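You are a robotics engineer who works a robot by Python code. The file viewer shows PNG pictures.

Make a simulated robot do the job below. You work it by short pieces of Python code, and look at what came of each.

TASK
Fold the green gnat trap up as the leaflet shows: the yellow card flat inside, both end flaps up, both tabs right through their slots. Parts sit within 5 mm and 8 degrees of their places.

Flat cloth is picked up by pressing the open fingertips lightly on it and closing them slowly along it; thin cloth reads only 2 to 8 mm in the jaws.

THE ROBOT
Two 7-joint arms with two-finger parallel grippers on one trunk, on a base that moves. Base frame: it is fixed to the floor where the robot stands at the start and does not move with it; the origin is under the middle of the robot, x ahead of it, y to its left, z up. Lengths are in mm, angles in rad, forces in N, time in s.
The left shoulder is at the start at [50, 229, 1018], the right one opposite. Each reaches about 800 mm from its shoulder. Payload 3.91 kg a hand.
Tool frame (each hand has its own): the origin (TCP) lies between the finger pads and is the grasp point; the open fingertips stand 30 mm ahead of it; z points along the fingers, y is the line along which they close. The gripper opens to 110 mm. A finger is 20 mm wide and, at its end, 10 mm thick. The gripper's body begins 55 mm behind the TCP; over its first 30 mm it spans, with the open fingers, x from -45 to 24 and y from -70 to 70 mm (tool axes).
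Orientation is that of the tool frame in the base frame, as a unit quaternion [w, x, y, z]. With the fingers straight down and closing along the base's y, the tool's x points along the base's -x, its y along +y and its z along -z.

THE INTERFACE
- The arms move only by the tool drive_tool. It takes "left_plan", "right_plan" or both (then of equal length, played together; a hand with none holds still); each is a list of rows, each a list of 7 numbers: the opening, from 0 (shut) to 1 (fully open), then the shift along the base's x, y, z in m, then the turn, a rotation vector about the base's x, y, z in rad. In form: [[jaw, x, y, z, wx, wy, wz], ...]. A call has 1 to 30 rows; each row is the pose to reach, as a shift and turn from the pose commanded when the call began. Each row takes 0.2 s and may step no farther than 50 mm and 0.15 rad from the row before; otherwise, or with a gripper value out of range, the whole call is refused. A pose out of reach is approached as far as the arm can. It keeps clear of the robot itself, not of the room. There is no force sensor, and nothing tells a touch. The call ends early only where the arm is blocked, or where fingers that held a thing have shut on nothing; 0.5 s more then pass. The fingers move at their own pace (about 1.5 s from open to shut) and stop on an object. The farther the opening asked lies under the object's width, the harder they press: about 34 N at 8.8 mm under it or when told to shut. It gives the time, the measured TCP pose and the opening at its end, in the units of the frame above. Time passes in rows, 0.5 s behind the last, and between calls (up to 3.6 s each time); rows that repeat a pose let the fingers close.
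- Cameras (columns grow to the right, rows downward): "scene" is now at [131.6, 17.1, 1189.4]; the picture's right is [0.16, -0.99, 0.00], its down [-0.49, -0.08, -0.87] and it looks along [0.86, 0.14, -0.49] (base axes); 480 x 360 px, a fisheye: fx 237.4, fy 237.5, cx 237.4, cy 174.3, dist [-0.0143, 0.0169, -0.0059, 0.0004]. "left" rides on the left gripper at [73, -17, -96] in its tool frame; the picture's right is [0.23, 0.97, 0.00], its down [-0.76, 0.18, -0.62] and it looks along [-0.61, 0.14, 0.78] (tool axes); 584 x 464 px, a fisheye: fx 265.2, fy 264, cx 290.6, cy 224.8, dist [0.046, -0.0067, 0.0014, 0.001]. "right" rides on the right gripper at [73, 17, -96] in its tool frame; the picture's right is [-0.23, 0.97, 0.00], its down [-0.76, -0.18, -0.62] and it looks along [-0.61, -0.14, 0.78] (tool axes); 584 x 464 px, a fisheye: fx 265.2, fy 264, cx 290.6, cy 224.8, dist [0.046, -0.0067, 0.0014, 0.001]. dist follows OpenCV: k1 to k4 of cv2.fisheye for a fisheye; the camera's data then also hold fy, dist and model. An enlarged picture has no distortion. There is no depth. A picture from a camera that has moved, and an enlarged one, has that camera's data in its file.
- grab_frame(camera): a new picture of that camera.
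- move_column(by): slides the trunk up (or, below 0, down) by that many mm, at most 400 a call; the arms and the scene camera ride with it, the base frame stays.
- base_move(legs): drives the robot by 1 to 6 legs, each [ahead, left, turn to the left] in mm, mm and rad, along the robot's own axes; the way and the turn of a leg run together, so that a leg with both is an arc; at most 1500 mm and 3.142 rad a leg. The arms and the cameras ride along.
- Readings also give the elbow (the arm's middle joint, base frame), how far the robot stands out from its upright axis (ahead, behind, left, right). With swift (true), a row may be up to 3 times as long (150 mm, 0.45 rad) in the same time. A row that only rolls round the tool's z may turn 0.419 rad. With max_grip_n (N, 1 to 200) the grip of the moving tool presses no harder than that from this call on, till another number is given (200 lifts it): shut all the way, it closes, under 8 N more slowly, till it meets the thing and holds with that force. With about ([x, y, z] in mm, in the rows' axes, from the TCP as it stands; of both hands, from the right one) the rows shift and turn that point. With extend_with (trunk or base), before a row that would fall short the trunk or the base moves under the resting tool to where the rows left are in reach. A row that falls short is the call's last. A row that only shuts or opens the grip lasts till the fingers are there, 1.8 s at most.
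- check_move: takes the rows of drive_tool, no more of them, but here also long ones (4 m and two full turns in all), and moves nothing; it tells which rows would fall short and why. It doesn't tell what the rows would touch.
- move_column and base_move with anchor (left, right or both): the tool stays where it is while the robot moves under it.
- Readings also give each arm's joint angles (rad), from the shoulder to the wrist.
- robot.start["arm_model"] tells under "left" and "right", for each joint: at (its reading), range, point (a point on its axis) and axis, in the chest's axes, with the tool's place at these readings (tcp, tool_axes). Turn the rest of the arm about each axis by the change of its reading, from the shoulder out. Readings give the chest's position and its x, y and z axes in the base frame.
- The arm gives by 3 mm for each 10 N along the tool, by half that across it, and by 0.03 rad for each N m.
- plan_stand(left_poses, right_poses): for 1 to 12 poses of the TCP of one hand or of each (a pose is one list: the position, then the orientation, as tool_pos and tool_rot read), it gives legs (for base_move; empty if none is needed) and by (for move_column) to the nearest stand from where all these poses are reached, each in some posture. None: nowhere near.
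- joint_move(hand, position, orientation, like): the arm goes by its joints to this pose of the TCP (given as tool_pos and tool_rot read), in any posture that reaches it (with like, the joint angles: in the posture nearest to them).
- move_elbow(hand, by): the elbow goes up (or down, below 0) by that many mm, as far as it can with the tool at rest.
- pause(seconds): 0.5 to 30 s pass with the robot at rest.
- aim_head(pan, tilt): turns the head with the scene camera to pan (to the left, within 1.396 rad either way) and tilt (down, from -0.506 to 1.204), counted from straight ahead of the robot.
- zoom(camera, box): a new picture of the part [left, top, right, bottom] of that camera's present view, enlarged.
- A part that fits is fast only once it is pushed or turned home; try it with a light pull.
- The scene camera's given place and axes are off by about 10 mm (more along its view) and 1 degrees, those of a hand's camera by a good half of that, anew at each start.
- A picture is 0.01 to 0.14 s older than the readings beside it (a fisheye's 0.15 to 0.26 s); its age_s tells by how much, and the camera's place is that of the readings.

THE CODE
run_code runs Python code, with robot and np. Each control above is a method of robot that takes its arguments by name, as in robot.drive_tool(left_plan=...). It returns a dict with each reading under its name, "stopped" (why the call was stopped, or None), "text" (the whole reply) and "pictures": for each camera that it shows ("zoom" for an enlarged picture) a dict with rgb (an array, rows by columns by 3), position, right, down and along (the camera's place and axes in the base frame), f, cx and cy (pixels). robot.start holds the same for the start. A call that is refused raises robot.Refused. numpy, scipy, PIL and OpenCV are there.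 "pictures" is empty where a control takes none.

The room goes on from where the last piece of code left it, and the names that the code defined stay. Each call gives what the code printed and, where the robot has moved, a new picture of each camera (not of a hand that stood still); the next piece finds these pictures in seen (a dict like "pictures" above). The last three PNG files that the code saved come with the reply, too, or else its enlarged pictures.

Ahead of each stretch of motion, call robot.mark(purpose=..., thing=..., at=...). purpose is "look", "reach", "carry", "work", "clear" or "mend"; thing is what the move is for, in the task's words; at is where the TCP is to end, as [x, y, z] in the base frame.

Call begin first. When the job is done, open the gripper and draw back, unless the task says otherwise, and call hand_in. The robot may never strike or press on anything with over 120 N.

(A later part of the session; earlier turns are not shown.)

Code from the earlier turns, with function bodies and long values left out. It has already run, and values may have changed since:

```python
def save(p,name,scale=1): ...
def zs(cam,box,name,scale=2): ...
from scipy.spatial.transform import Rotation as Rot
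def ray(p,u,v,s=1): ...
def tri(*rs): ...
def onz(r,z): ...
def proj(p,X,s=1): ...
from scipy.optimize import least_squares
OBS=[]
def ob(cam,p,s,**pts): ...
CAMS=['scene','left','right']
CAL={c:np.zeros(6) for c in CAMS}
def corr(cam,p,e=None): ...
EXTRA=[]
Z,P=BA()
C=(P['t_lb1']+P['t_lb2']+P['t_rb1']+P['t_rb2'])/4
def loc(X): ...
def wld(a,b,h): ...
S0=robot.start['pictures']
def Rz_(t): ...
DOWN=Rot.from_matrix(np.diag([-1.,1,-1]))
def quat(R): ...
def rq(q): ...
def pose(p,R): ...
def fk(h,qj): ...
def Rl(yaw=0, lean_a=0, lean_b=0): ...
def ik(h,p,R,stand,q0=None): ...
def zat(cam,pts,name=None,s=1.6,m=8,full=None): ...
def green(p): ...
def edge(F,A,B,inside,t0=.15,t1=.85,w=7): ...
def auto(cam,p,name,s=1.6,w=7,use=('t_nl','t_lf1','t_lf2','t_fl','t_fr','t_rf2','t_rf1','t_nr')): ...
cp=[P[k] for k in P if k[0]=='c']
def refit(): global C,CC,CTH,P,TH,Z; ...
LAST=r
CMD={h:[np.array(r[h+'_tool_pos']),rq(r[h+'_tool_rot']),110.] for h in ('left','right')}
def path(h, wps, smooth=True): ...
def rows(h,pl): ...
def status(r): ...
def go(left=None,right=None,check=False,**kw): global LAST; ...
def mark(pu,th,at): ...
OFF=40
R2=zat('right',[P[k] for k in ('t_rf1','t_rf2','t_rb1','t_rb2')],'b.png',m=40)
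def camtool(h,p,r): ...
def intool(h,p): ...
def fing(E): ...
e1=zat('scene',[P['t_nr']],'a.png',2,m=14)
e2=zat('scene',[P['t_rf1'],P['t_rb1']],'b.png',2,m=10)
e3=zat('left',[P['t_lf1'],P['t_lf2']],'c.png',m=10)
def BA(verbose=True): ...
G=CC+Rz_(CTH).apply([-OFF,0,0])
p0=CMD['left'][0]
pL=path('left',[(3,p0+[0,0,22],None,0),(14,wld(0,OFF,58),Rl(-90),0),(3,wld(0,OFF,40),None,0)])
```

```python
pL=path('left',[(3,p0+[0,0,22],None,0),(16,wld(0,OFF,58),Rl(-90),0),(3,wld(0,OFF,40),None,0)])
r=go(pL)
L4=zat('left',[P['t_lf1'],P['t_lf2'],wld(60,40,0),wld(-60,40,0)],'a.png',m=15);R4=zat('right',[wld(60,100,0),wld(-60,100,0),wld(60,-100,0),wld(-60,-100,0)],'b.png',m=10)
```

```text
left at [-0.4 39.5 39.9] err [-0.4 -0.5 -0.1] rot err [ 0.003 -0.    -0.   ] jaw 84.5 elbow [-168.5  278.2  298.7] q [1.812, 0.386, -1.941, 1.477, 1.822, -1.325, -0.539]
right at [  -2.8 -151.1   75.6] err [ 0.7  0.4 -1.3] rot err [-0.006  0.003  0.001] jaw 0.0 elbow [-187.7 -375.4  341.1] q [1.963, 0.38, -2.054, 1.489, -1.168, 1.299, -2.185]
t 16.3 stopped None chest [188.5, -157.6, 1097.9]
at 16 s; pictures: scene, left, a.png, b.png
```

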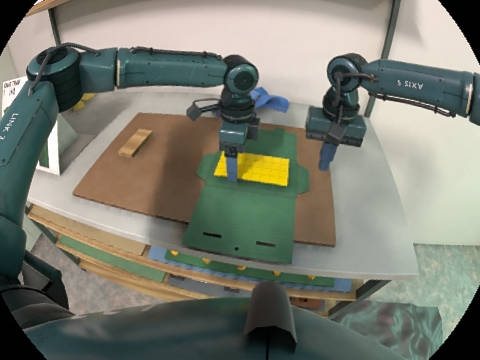

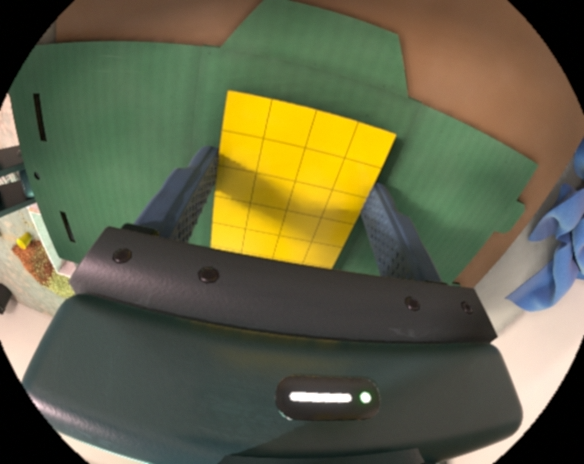

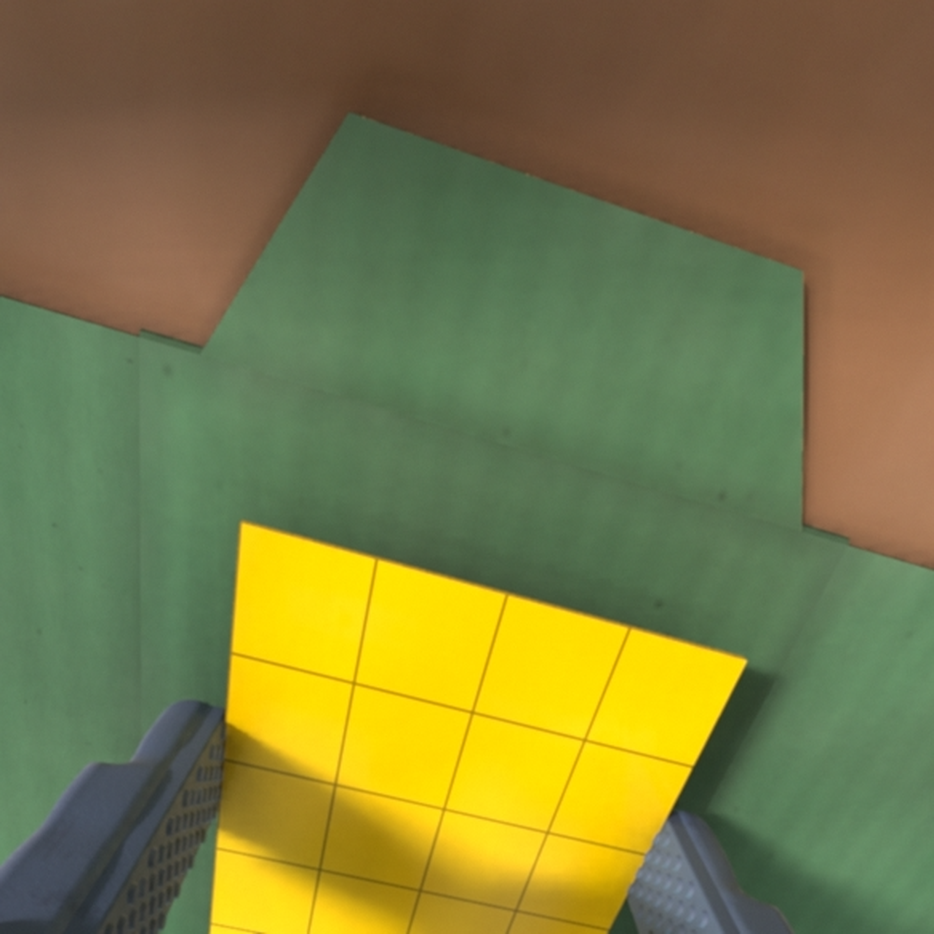

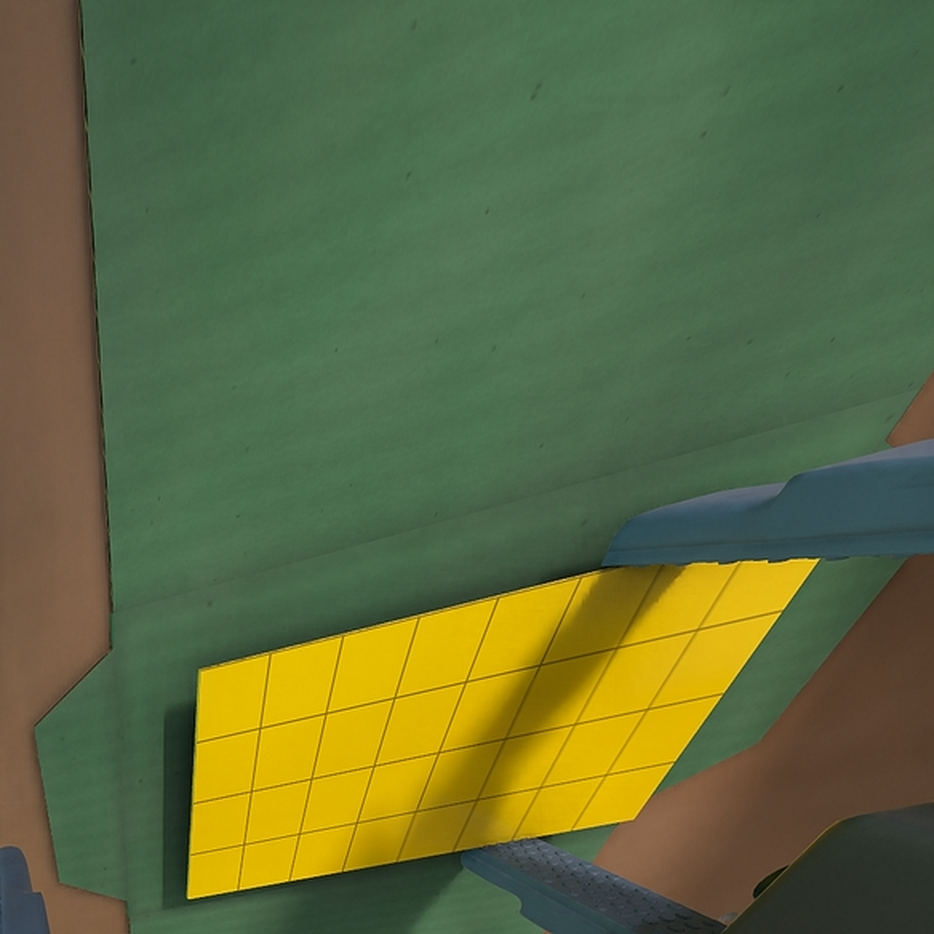

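```python
ob('left',L4,1.6,t_lf1=(351,113),t_lf2=(804,271),t_lb1=(201,352),t_lb2=(803,529),t_clb1=(139,334),t_clb2=(847,542))
ob('right',R2,1.6,t_crb1=(512,167),t_crb2=(546,812))
refit()
print({k:loc(P[k]) for k in P if k.startswith('t_c') or k.startswith('t_s')})
q=corr('left',L4);qr=corr('right',R4);zc=LAST['left_tool_pos'][2]-27
for uv in [(241,522),(746,660)]: print(loc(onz(ray(q,*uv,1.6),zc)))
for uv in [(200,670),(189,899),(636,819)]: print(loc(onz(ray(qr,*uv,1.6),zc)))
X,e=tri(ray(q,746,660,1.6),ray(qr,636,819,1.6));print(loc(X),e); status(LAST)
```

```text
rms 0.509703324264898 [(('left', 't_lf2'), np.float64(-3.5)), (np.int64(16), np.float64(2.4)), (('left', 'nu'), np.float64(-2.2)), (np.int64(7), np.float64(2.1)), (np.int64(0), np.float64(2.0))] drift [ 1.29   0.823 -0.001]
{'scene': array([ 9.94 ,  0.447, -5.259,  0.013, -0.003, -0.008]), 'left': array([-1.732,  5.71 , -0.703,  0.001, -0.002, -0.01 ]), 'right': array([-2.168,  0.168,  0.91 , -0.001,  0.013,  0.002])}
['b', 'c', 't'] [858.945 875.669 862.743] [1.653 0.846 0.685 2.183 2.011]
[679.532 -22.183 862.743] 0.18215192466080438 [664.208 320.292 875.669] 0.09861278476078521 card 160.52997585558703 85.23055613859596
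{'t_nl': [-212.3, 100.2], 't_lb1': [-50.7, 100.7], 't_lf1': [-33.2, 130.2], 't_lf2': [32.8, 130.2], 't_lb2': [49.9, 101.0], 't_fl': [176.6, 100.4], 't_fr': [177.5, -100.2], 't_rb2': [50.6, -100.9], 't_rf2': [33.2, -130.3], 't_rf1': [-32.8, -130.1], 't_rb1': [-50.7, -100.7], 't_nr': [-212.3, -100.1]}
{'t_clb1': array([-59.5, 100.7,   0. ]), 't_clb2': array([ 58. , 100.9,   0. ]), 't_crb1': array([ -59.8, -100.2,    0. ]), 't_crb2': array([  59.9, -100.3,    0. ]), 't_sl1': array([-176.9,   67.7,    0. ]), 't_sl2': array([-176.8,   31.9,    0. ]), 't_sl3': array([-183.6,   31.9,    0. ]), 't_sl4': array([-183.7,   67.8,    0. ]), 't_sr1': array([-176.6,  -32.4,    0. ]), 't_sr2': array([-176.5,  -68.5,    0. ]), 't_sr3': array([-183.5,  -68.4,    0. ]), 't_sr4': array([-183.7,  -32.3,    0. ])}
[-40.7  81.5  12.5]
[44.6 80.9 12.5]
[-41.4 -76.7  12.5]
[ 46.2 -76.5  12.5]
[47.4 88.7 12.5]
[43.  81.7 17.2] [0.6, 0.6]
left at [ 0.9 40.3 39.5] err [-0.4 -0.5 -0.1] rot err [ 0.003 -0.    -0.   ] jaw 84.5 elbow [-167.1  279.1  298.3] q [1.812, 0.386, -1.941, 1.477, 1.822, -1.325, -0.539]
right at [  -1.7 -150.3   75.2] err [ 0.7  0.4 -1.3] rot err [-0.006  0.003  0.001] jaw 0.0 elbow [-186.7 -374.5  340.7] q [1.963, 0.38, -2.054, 1.489, -1.168, 1.299, -2.185]
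t 16.3 stopped None chest [188.5, -157.6, 1097.9]
at 16 s; pictures: none, as the robot has not moved
```

```python
T=wld(-0.7,39.4,30.0)
mark('carry','yellow card',T)
r=go(path('left',[(4,T,Rl(-90),0)])+[(T,Rl(-90),93.)])
mark('work','green gnat trap',T-[0,0,4.5])
r=go(path('left',[(3,T-[0,0,4.5],None,93)]))
L5=zat('left',[P['t_lf1'],P['t_lf2'],wld(60,30,0),wld(-60,30,0)],'a.png',m=15);S5=zat('scene',[wld(-50,40,0)],'b.png',2,m=25)
```

```text
left at [ 0.  38.5 32. ] err [ 0.7 -0.9  2. ] rot err [0.002 0.001 0.002] jaw 93.1 elbow [-162.   275.8  294.2] q [1.796, 0.382, -1.943, 1.477, 1.813, -1.314, -0.534]
right at [  -3.3 -150.7   76.4] err [-0.9 -0.1 -0.1] rot err [-0.006  0.003  0.001] jaw 0.0 elbow [-186.7 -374.5  340.7] q [1.963, 0.38, -2.054, 1.491, -1.168, 1.299, -2.183]
t 17.9 stopped None chest [188.1, -157.8, 1098.0]
left at [ 0.  38.5 31.9] err [ 0.7 -0.9  6.4] rot err [ 0.003 -0.     0.002] jaw 93.1 elbow [-167.6  276.8  290.2] q [1.794, 0.38, -1.943, 1.473, 1.812, -1.314, -0.534]
right at [  -3.1 -150.6   75.8] err [-0.7  0.1 -0.7] rot err [-0.006  0.001  0.001] jaw 0.0 elbow [-186.2 -374.8  341.6] q [1.965, 0.382, -2.054, 1.492, -1.168, 1.299, -2.183]
t 18.5 stopped None chest [186.7, -157.7, 1098.6]
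at 19 s; pictures: scene, left, a.png, b.png
```

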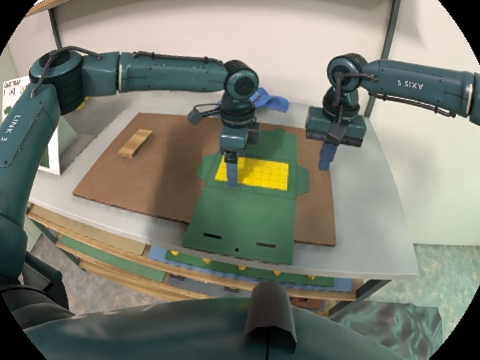

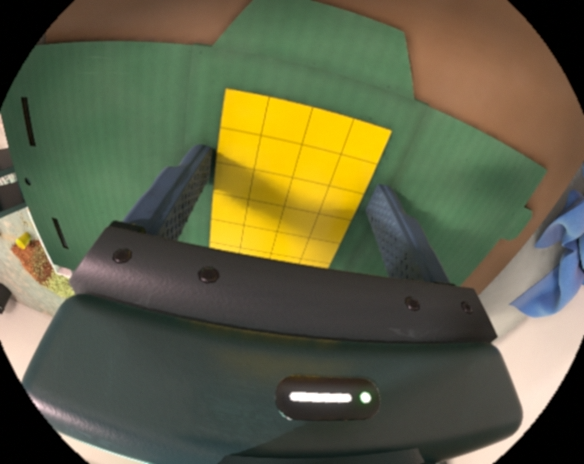

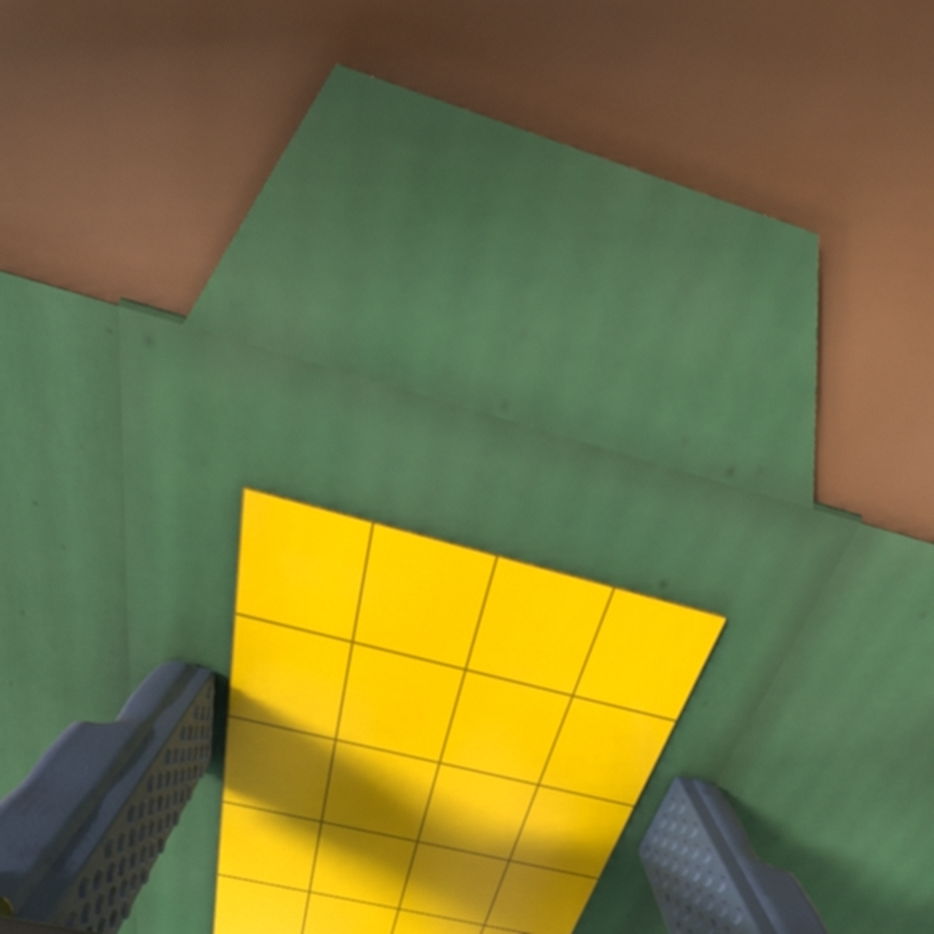

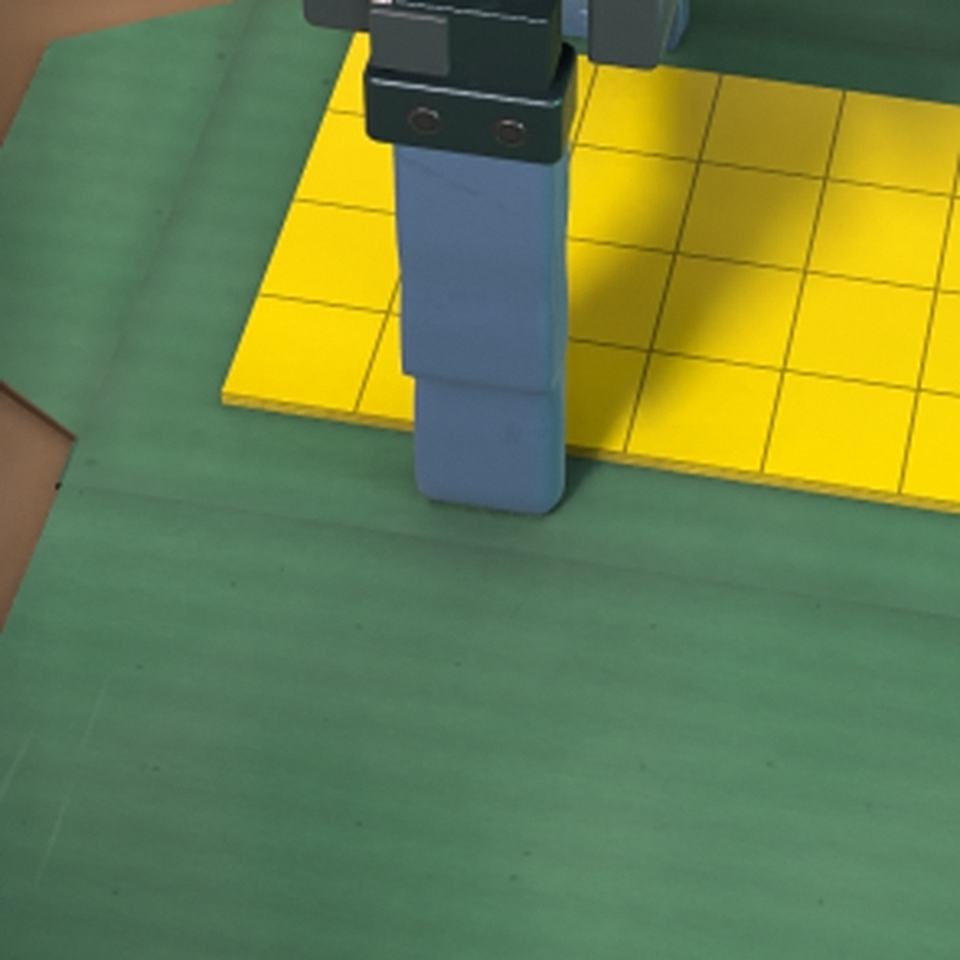

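```python
q=corr('left',L5)
for uv,h in [((245,488),2),((726,617),2),((184,321),0),((814,506),0),((337,65),0),((818,235),0)]: print(loc(onz(ray(q,*uv,1.6),C[2]+h)))
T=wld(0,-144,28.2)
mark('reach','right end flap',T)
pR=path('right',[(5,T,Rl(0),0)]);r=go(right=pR)
R6=zat('right',[P[k] for k in ('t_rf1','t_rf2','t_rb1','t_rb2')],'a.png',m=30);S6=zat('scene',[wld(0,-130,0)],'b.png',2,m=18)
```

```text
[-43.2  81.4   2. ]
[41.9 81.2  2. ]
[-53.8 100.4  -0. ]
[ 48.2 100.6  -0. ]
[-36. 130.  -0.]
[ 30.2 130.2  -0. ]
left at [ 0.1 38.3 31.9] err [ 0.8 -1.1  6.4] rot err [ 0.003 -0.     0.002] jaw 93.1 elbow [-164.8  279.   292.7] q [1.794, 0.38, -1.943, 1.473, 1.81, -1.314, -0.534]
right at [  -0.7 -143.7   29.2] err [-0.7  0.3  1. ] rot err [0.002 0.002 0.004] jaw 0.0 elbow [-174.3 -367.7  319.3] q [1.887, 0.349, -2.098, 1.473, -1.208, 1.208, -2.18]
t 19.8 stopped None chest [186.8, -157.9, 1098.9]
at 20 s; pictures: scene, right, a.png, b.png
```

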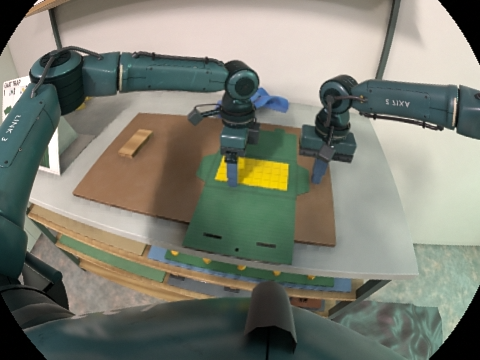

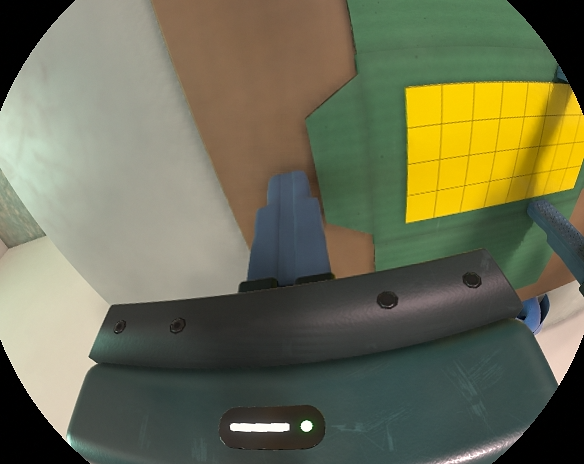

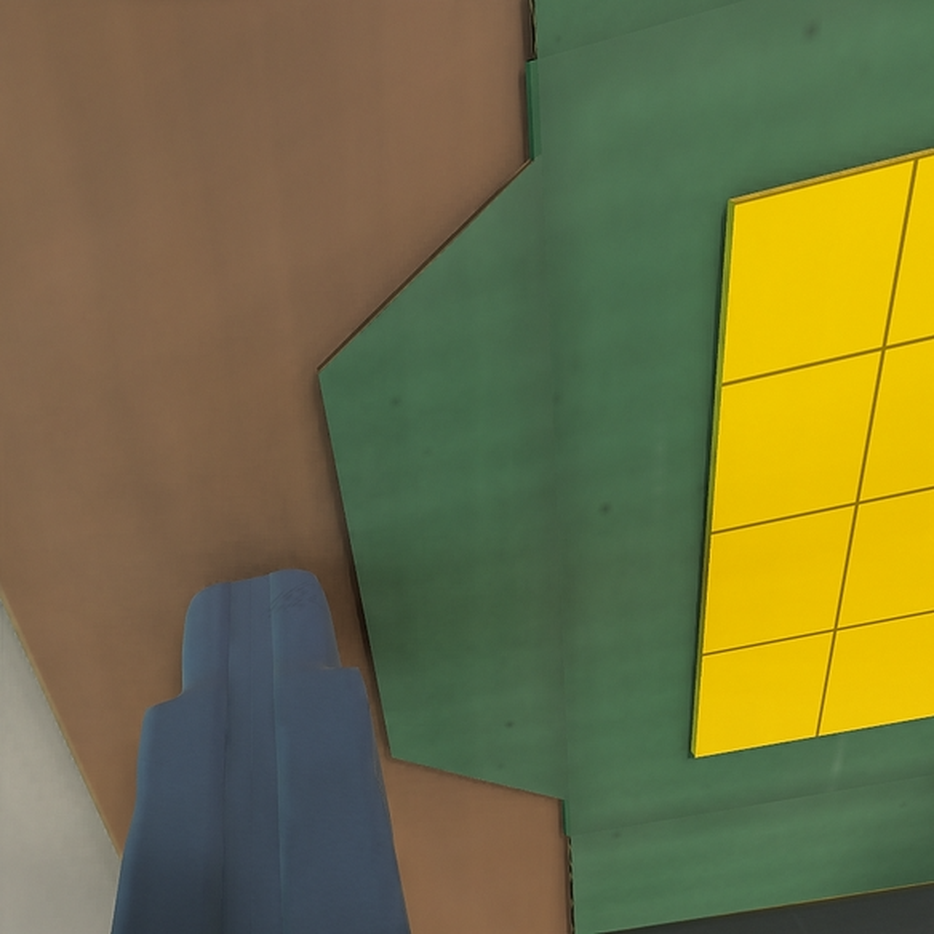

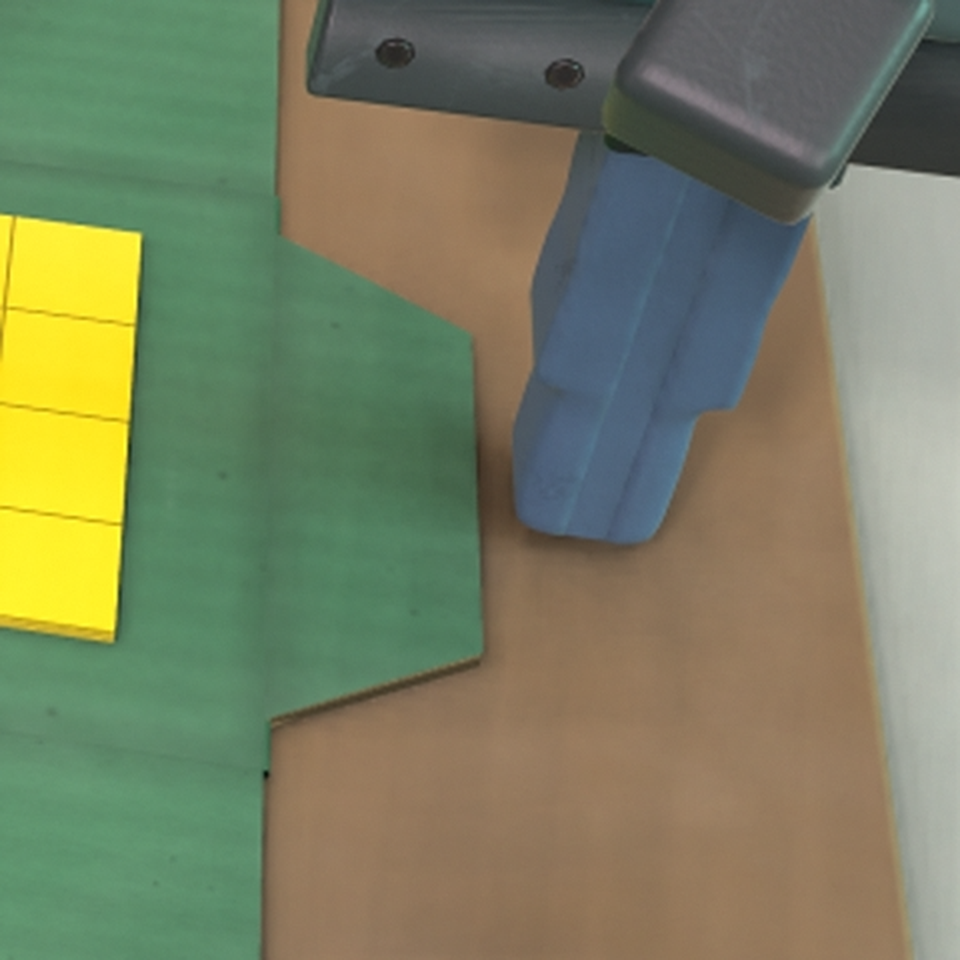

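```python
q=corr('right',R6)
for uv,h in [((735,204),2),((697,757),2),((540,156),0),((565,800),0),((319,374),0),((391,757),0)]: print(loc(onz(ray(q,*uv,1.6),C[2]+h+1)))
T=wld(-1,-136.5,29)
mark('work','right end flap',T)
r=go(right=path('right',[(3,T,None,0)]))
S6=zat('scene',[wld(0,-130,0)],'b.png',1.5,m=18)
```

```text
[-44.4 -79.2   3. ]
[ 37.9 -78.3   3. ]
[ -53.7 -100.3    1. ]
[ 44.4 -99.6   1. ]
[ -36.  -128.7    1. ]
[  27.8 -128.2    1. ]
left at [ 0.1 38.2 31.9] err [ 0.8 -1.2  6.4] rot err [0.004 0.001 0.002] jaw 93.1 elbow [-164.8  279.   292.7] q [1.794, 0.38, -1.943, 1.473, 1.81, -1.316, -0.534]
right at [  -0.1 -139.3   29.4] err [ 0.9 -2.8  0.4] rot err [-0.008  0.001  0.   ] jaw 0.0 elbow [-174.1 -363.   318.8] q [1.887, 0.332, -2.094, 1.466, -1.21, 1.213, -2.162]
t 20.8 stopped None chest [186.9, -158.2, 1098.9]
at 21 s; pictures: scene, right, b.png
```

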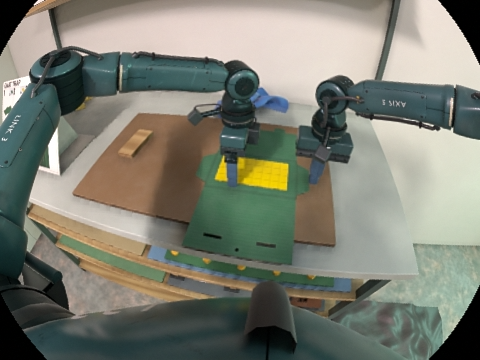

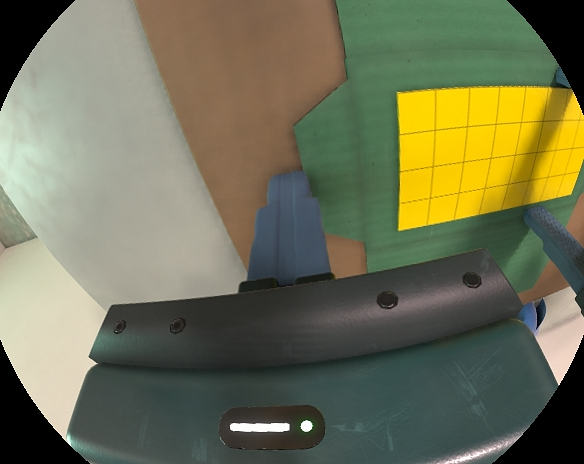

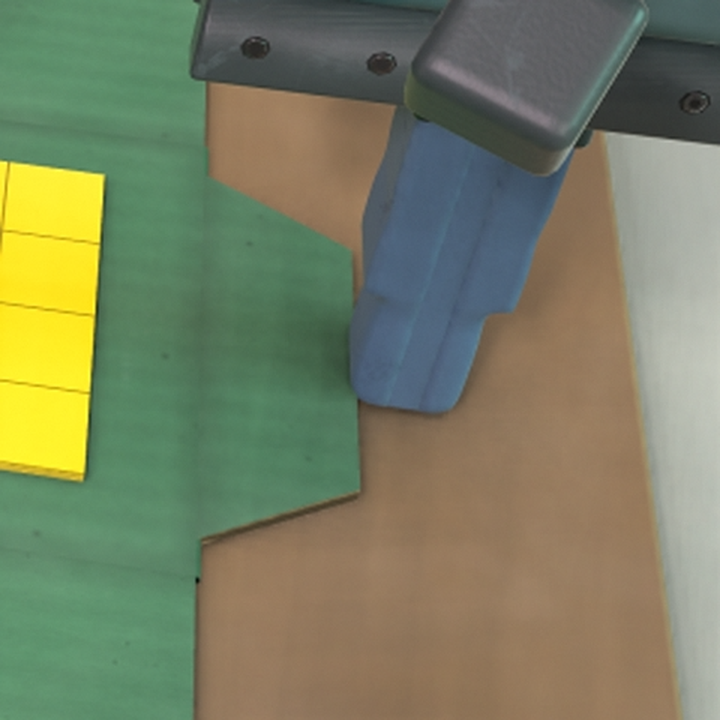

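```python
def flap_pt(th,rad,side=-1,hb=99.5,a=-1): return wld(a,side*(hb+rad*np.cos(np.radians(th))+10),30.5+rad*np.sin(np.radians(th)))
pl=[(flap_pt(t,27.2),Rl(0),0) for t in (2,8,16,25,34,43,52,60)]
mark('work','right end flap',pl[-1][0])
r=go(right=pl)
S6=zat('scene',[wld(0,-115,10)],'b.png',1.5,m=22);R7=zat('right',[wld(-50,-100,0),wld(50,-100,0),wld(-33,-120,25)],'a.png',1.3,m=30)
```

```text
left at [ 0.2 38.1 31.9] err [ 0.9 -1.3  6.4] rot err [ 0.003  0.003 -0.001] jaw 93.1 elbow [-164.8  279.   292.7] q [1.794, 0.38, -1.943, 1.473, 1.812, -1.314, -0.534]
right at [  -1.1 -122.    55.2] err [-0.1  1.1  1.1] rot err [-0.    -0.002  0.002] jaw 0.0 elbow [-173.6 -353.   328.7] q [1.916, 0.302, -2.058, 1.445, -1.178, 1.26, -2.155]
t 23.3 stopped None chest [186.8, -157.8, 1098.9]
at 23 s; pictures: scene, right, b.png, a.png
```

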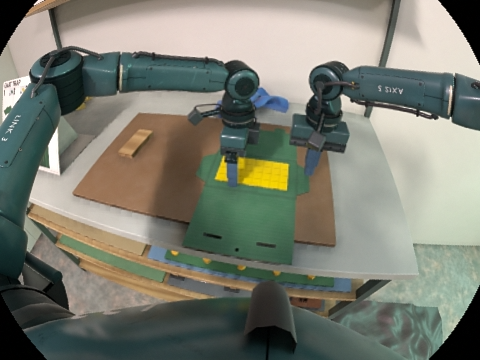

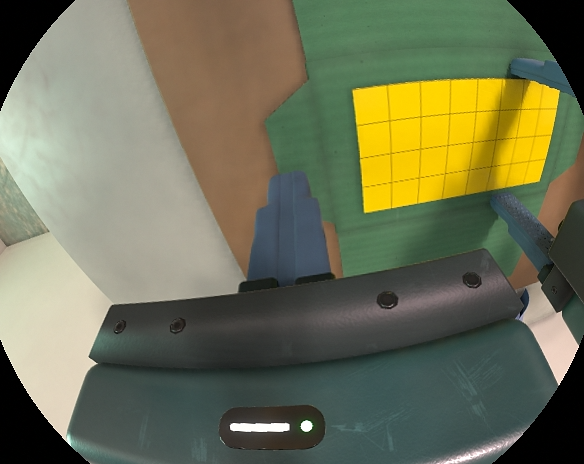

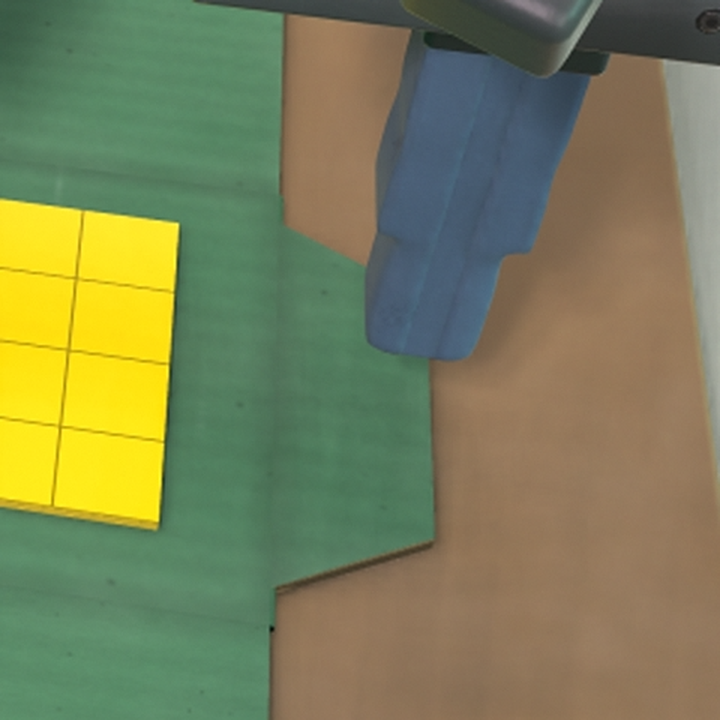

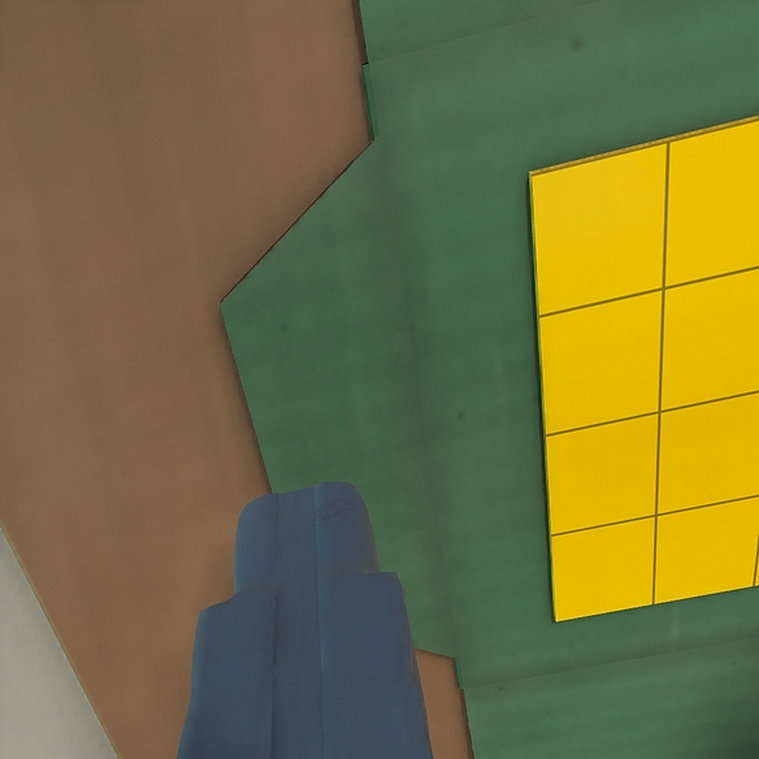

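```python
HT=32.  # TCP height reading when the tips are at the trap's top
def tcp_for(pt,R,tool):  # TCP that puts the tool point at local pt (h from the trap's top)
    return wld(pt[0],pt[1],pt[2]+HT-30)-R.apply(tool)
Rp=Rl(0,0,-5);JW=56;PAD=np.array([0,-JW/2,30.])
print(loc(C+Rp.apply([0,0,-100])),loc(C+Rp.apply([0,100,0])))
T1=tcp_for((-3,-134,8),Rp,PAD);T2=tcp_for((-3,-133,-2.9),Rp,PAD);T3=tcp_for((-3,-127.3,-2.8),Rp,PAD)
mark('mend','right end flap',T3)
r=go(right=path('right',[(5,T1,Rp,JW),(3,T2,None,JW),(3,T3,None,JW)]))
def tipat(h,tool): return loc(np.array(LAST[h+'_tool_pos'])+rq(LAST[h+'_tool_rot']).apply(tool))-[0,0,HT-30]
print('pad',tipat('right',PAD))
S6=zat('scene',[wld(0,-120,0)],'b.png',1.5,m=18);R7=zat('right',[wld(-33,-130,0),wld(20,-130,0)],'a.png',1.3,m=15)
```

```text
[-0.  -8.7 99.6] [ 0.  99.6  8.7]
left at [ 1.2 39.1 32.2] err [ 1.9 -0.3  6.7] rot err [ 0.003  0.003 -0.001] jaw 93.1 elbow [-164.8  279.   292.7] q [1.792, 0.38, -1.943, 1.471, 1.81, -1.314, -0.536]
right at [  -4.  -104.    33.4] err [-1.  -2.   1.8] rot err [-0.009 -0.001  0.   ] jaw 57.1 elbow [-169.6 -350.5  314. ] q [1.866, 0.293, -2.056, 1.449, -1.176, 1.164, -2.145]
t 25.9 stopped None chest [187.7, -157.8, 1099.1]
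pad [  -4.  -129.6   -0.7]
at 26 s; pictures: scene, right, b.png, a.png
```

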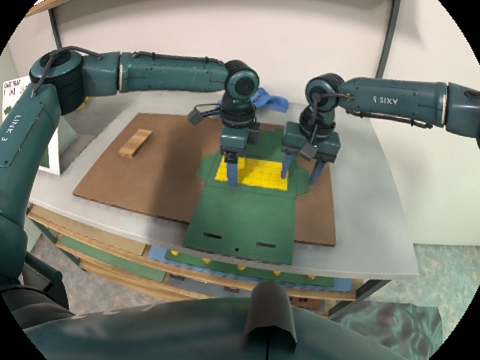

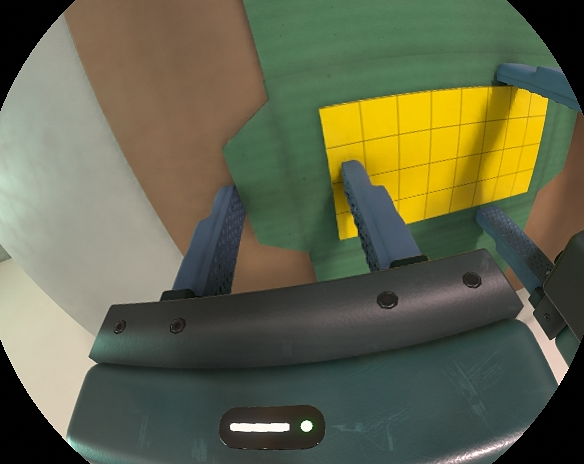

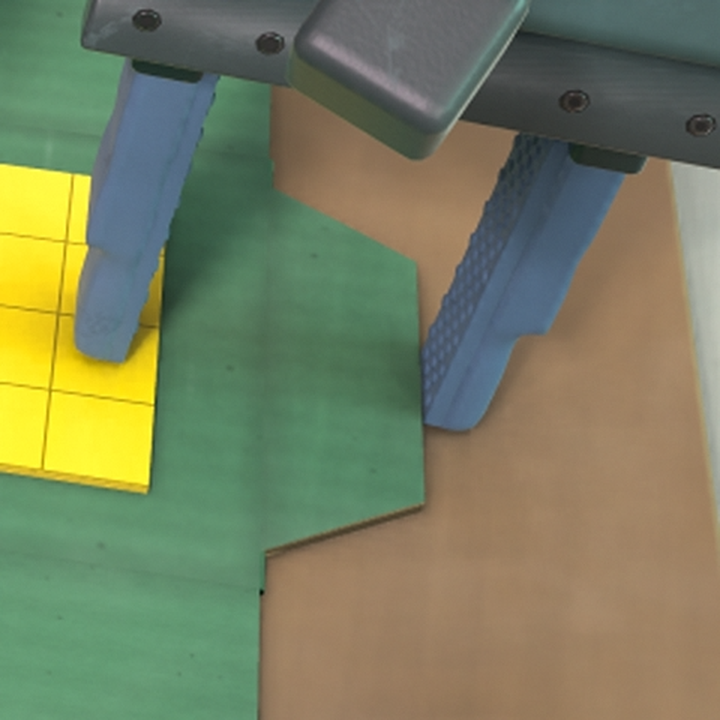

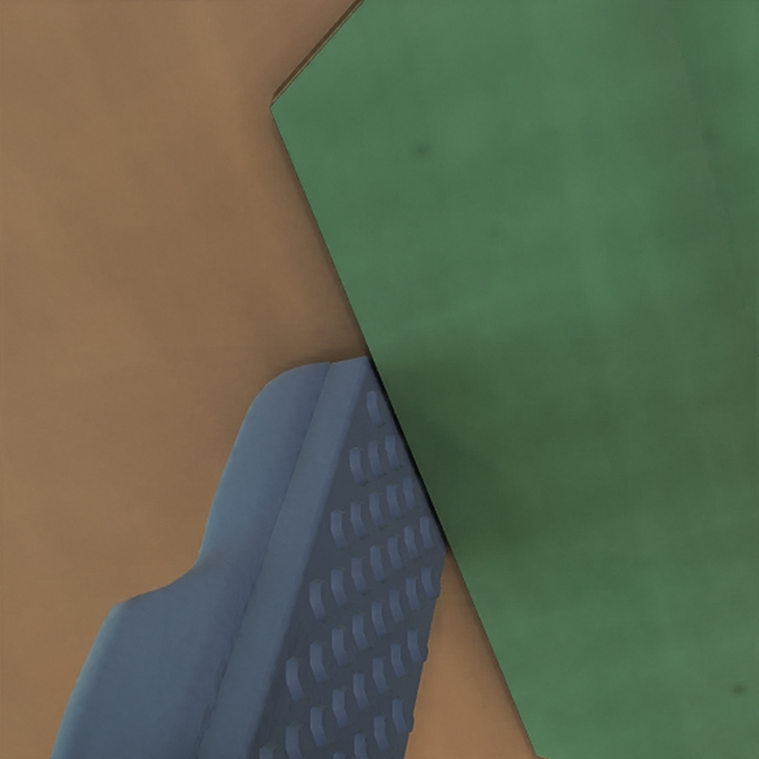

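```python
qs=corr('scene',S6);qr=corr('right',R7)
for a,b in [((424,425),(366,357)),((425,504),(272,108))]:
    X,e=tri(ray(qs,*a,1.5),ray(qr,*b,1.3));print(loc(X),e)
S7=zat('scene',[wld(-10,-130,0)],'b.png',2,m=8);R8=zat('right',[wld(-10,-130,0)],'a.png',1.3,m=20)
full=robot.grab_frame(camera='left')['pictures']['left'];save(full,'c.png')
```

```text
[ -11.4 -131.9   -2.4] [0.2, 0.2]
[ -33.5 -131.1   -1.1] [0.4, 0.4]
at 26 s; pictures: b.png, a.png, c.png
```

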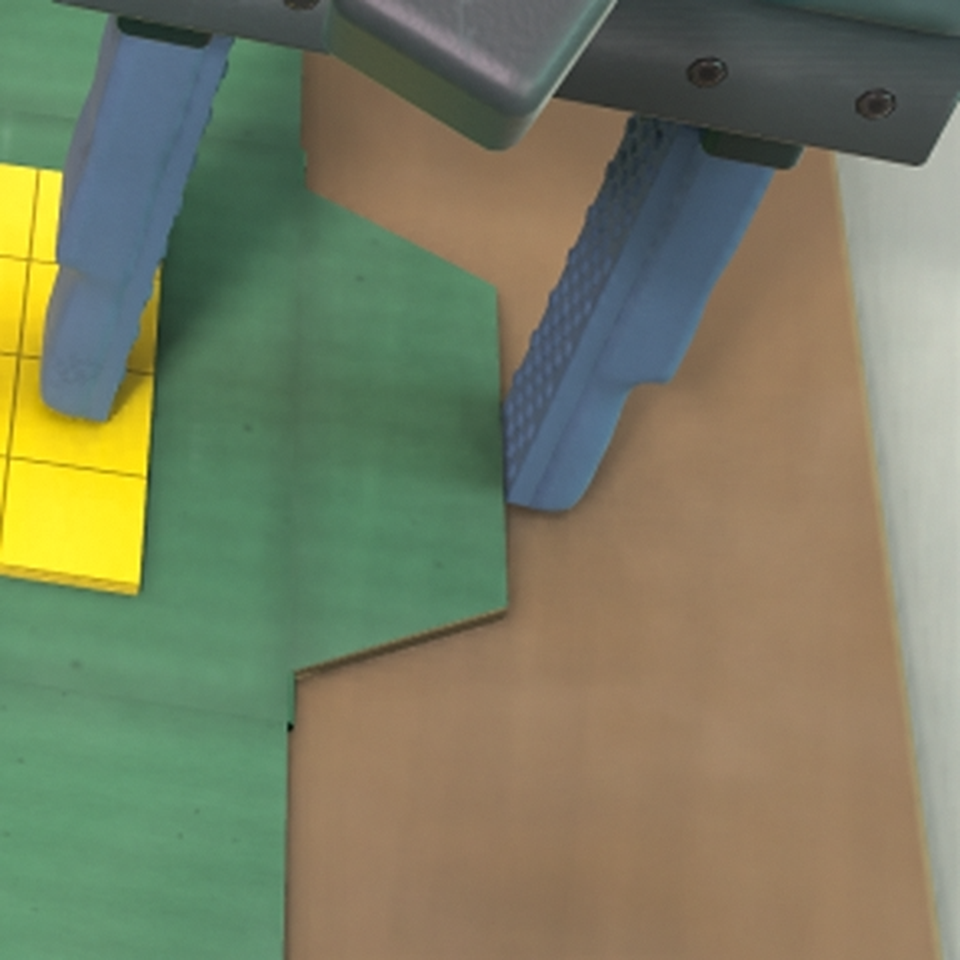

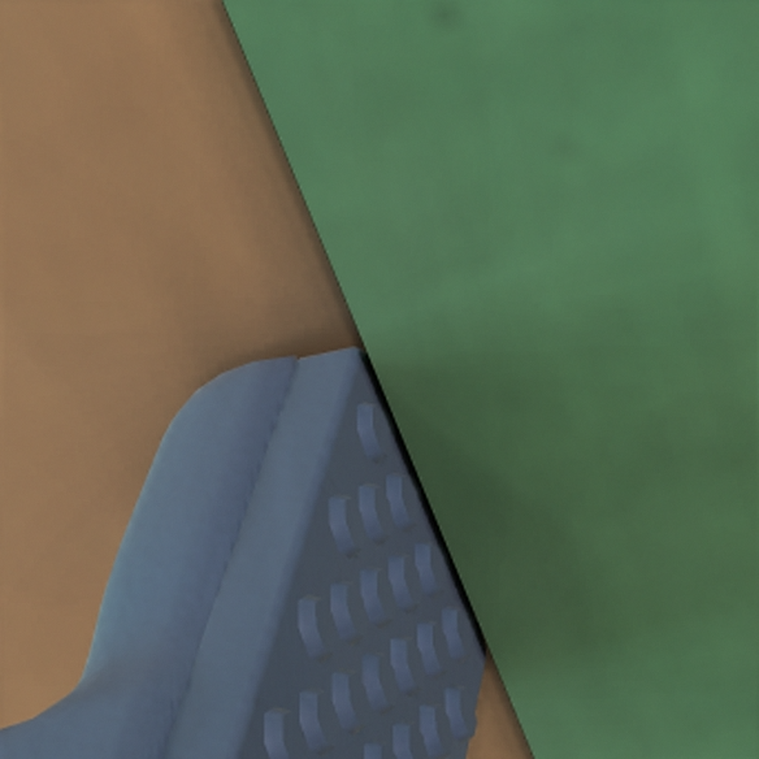

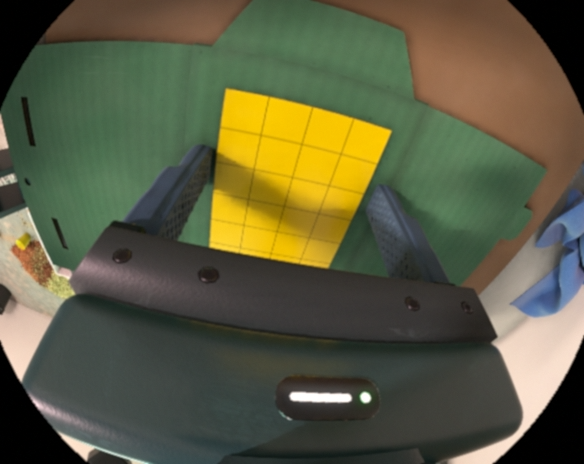

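```python
def arcR(th,rad,R=None,jw=JW): return tcp_for((-3,-(99.5+rad*np.cos(np.radians(th))),-2.0+rad*np.sin(np.radians(th))),R or Rp,np.array([0,-jw/2,30.]))
pl=[(arcR(t,27.5),Rp,JW) for t in (1,4,8,13,18)]
mark('work','right end flap',arcR(60,27.5))
r=go(right=pl);print('pad',tipat('right',PAD))
S6=zat('scene',[wld(0,-120,0)],'b.png',1.5,m=18);R7=zat('right',[wld(-50,-100,0),wld(20,-130,5)],'a.png',1.3,m=15)
```

```text
left at [ 1.3 39.2 32.2] err [ 2.  -0.2  6.7] rot err [ 0.003  0.003 -0.001] jaw 93.1 elbow [-164.8  279.   292.7] q [1.792, 0.379, -1.943, 1.471, 1.81, -1.314, -0.534]
right at [  -3.6 -100.8   41.3] err [-0.6 -0.5  0.4] rot err [-0.001  0.002  0.   ] jaw 56.5 elbow [-172.3 -346.7  319.9] q [1.876, 0.293, -2.042, 1.447, -1.164, 1.176, -2.147]
t 27.3 stopped None chest [187.7, -157.3, 1099.0]
pad [  -3.6 -126.1    6.9]
at 27 s; pictures: scene, right, b.png, a.png
```

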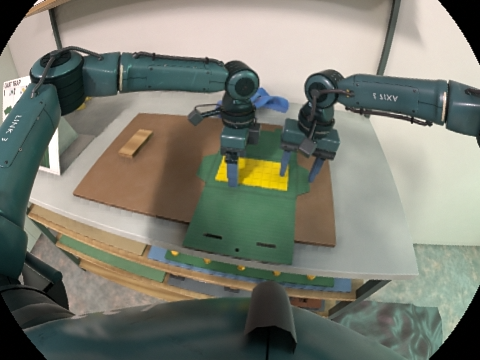

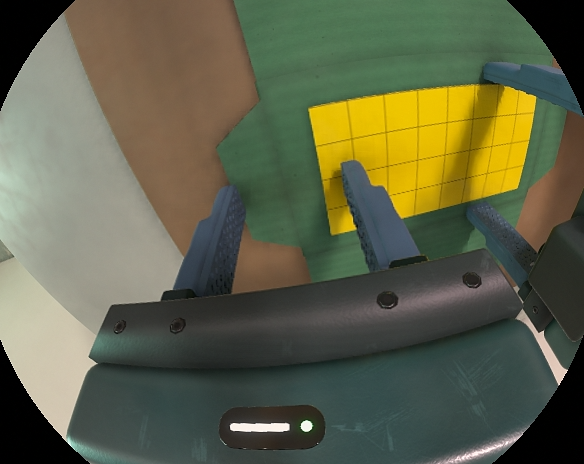

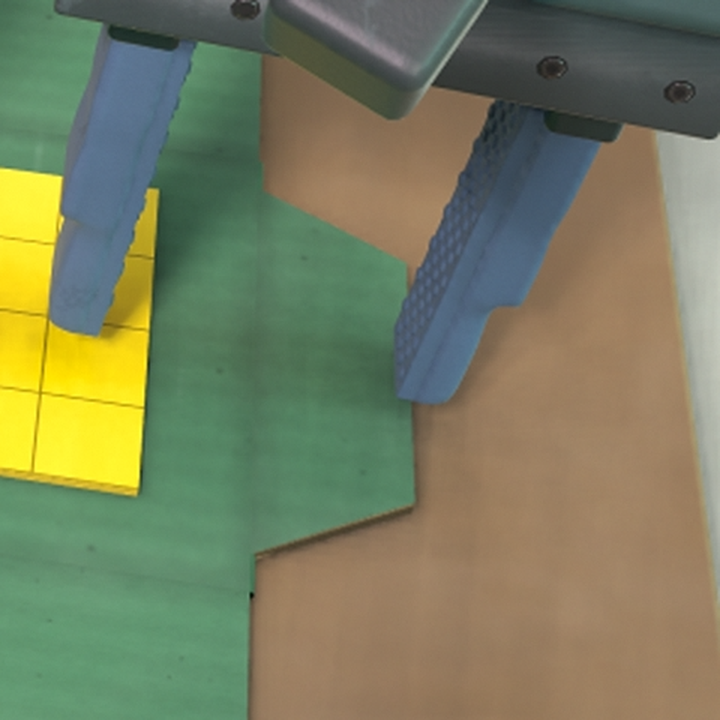

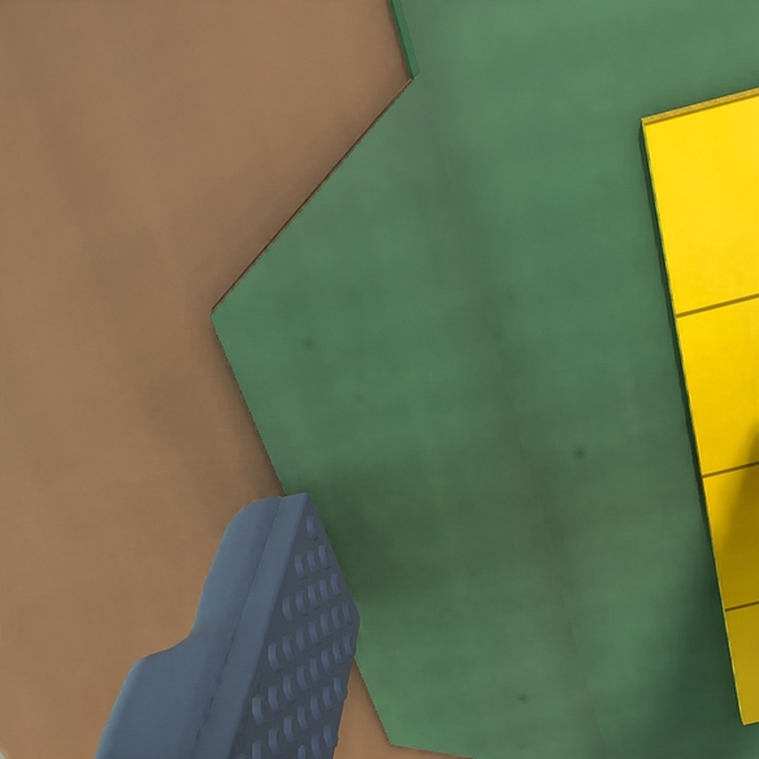

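```python
Rp=Rl(0,0,-4.2)
T1=tcp_for((-3,-134,2),Rp,PAD);T2=tcp_for((-3,-133,-3.2),Rp,PAD);T3=tcp_for((-3,-124,-3.2),Rp,PAD)
mark('mend','right end flap',T3)
r=go(right=path('right',[(3,T1,Rp,JW),(2,T2,None,JW),(4,T3,None,JW)]))
print('pad',tipat('right',[0,-r['right_gripper_width']/2,30]))
S7=zat('scene',[wld(-10,-130,0)],'b.png',1.5,m=8);R8=zat('right',[wld(-10,-130,0)],'a.png',1.3,m=20)
```

```text
left at [ 1.3 39.4 32.2] err [ 2.  -0.   6.7] rot err [ 0.006 -0.001  0.002] jaw 93.1 elbow [-164.8  279.   292.7] q [1.792, 0.38, -1.943, 1.471, 1.81, -1.314, -0.534]
right at [  -3.5 -103.9   32.8] err [-0.5 -5.6  2. ] rot err [-0.009 -0.002 -0.002] jaw 57.3 elbow [-166.5 -345.9  313.9] q [1.862, 0.283, -2.053, 1.438, -1.185, 1.176, -2.138]
t 29.3 stopped None chest [187.5, -158.1, 1099.1]
pad [  -3.5 -130.6   -1. ]
at 29 s; pictures: scene, right, b.png, a.png
```

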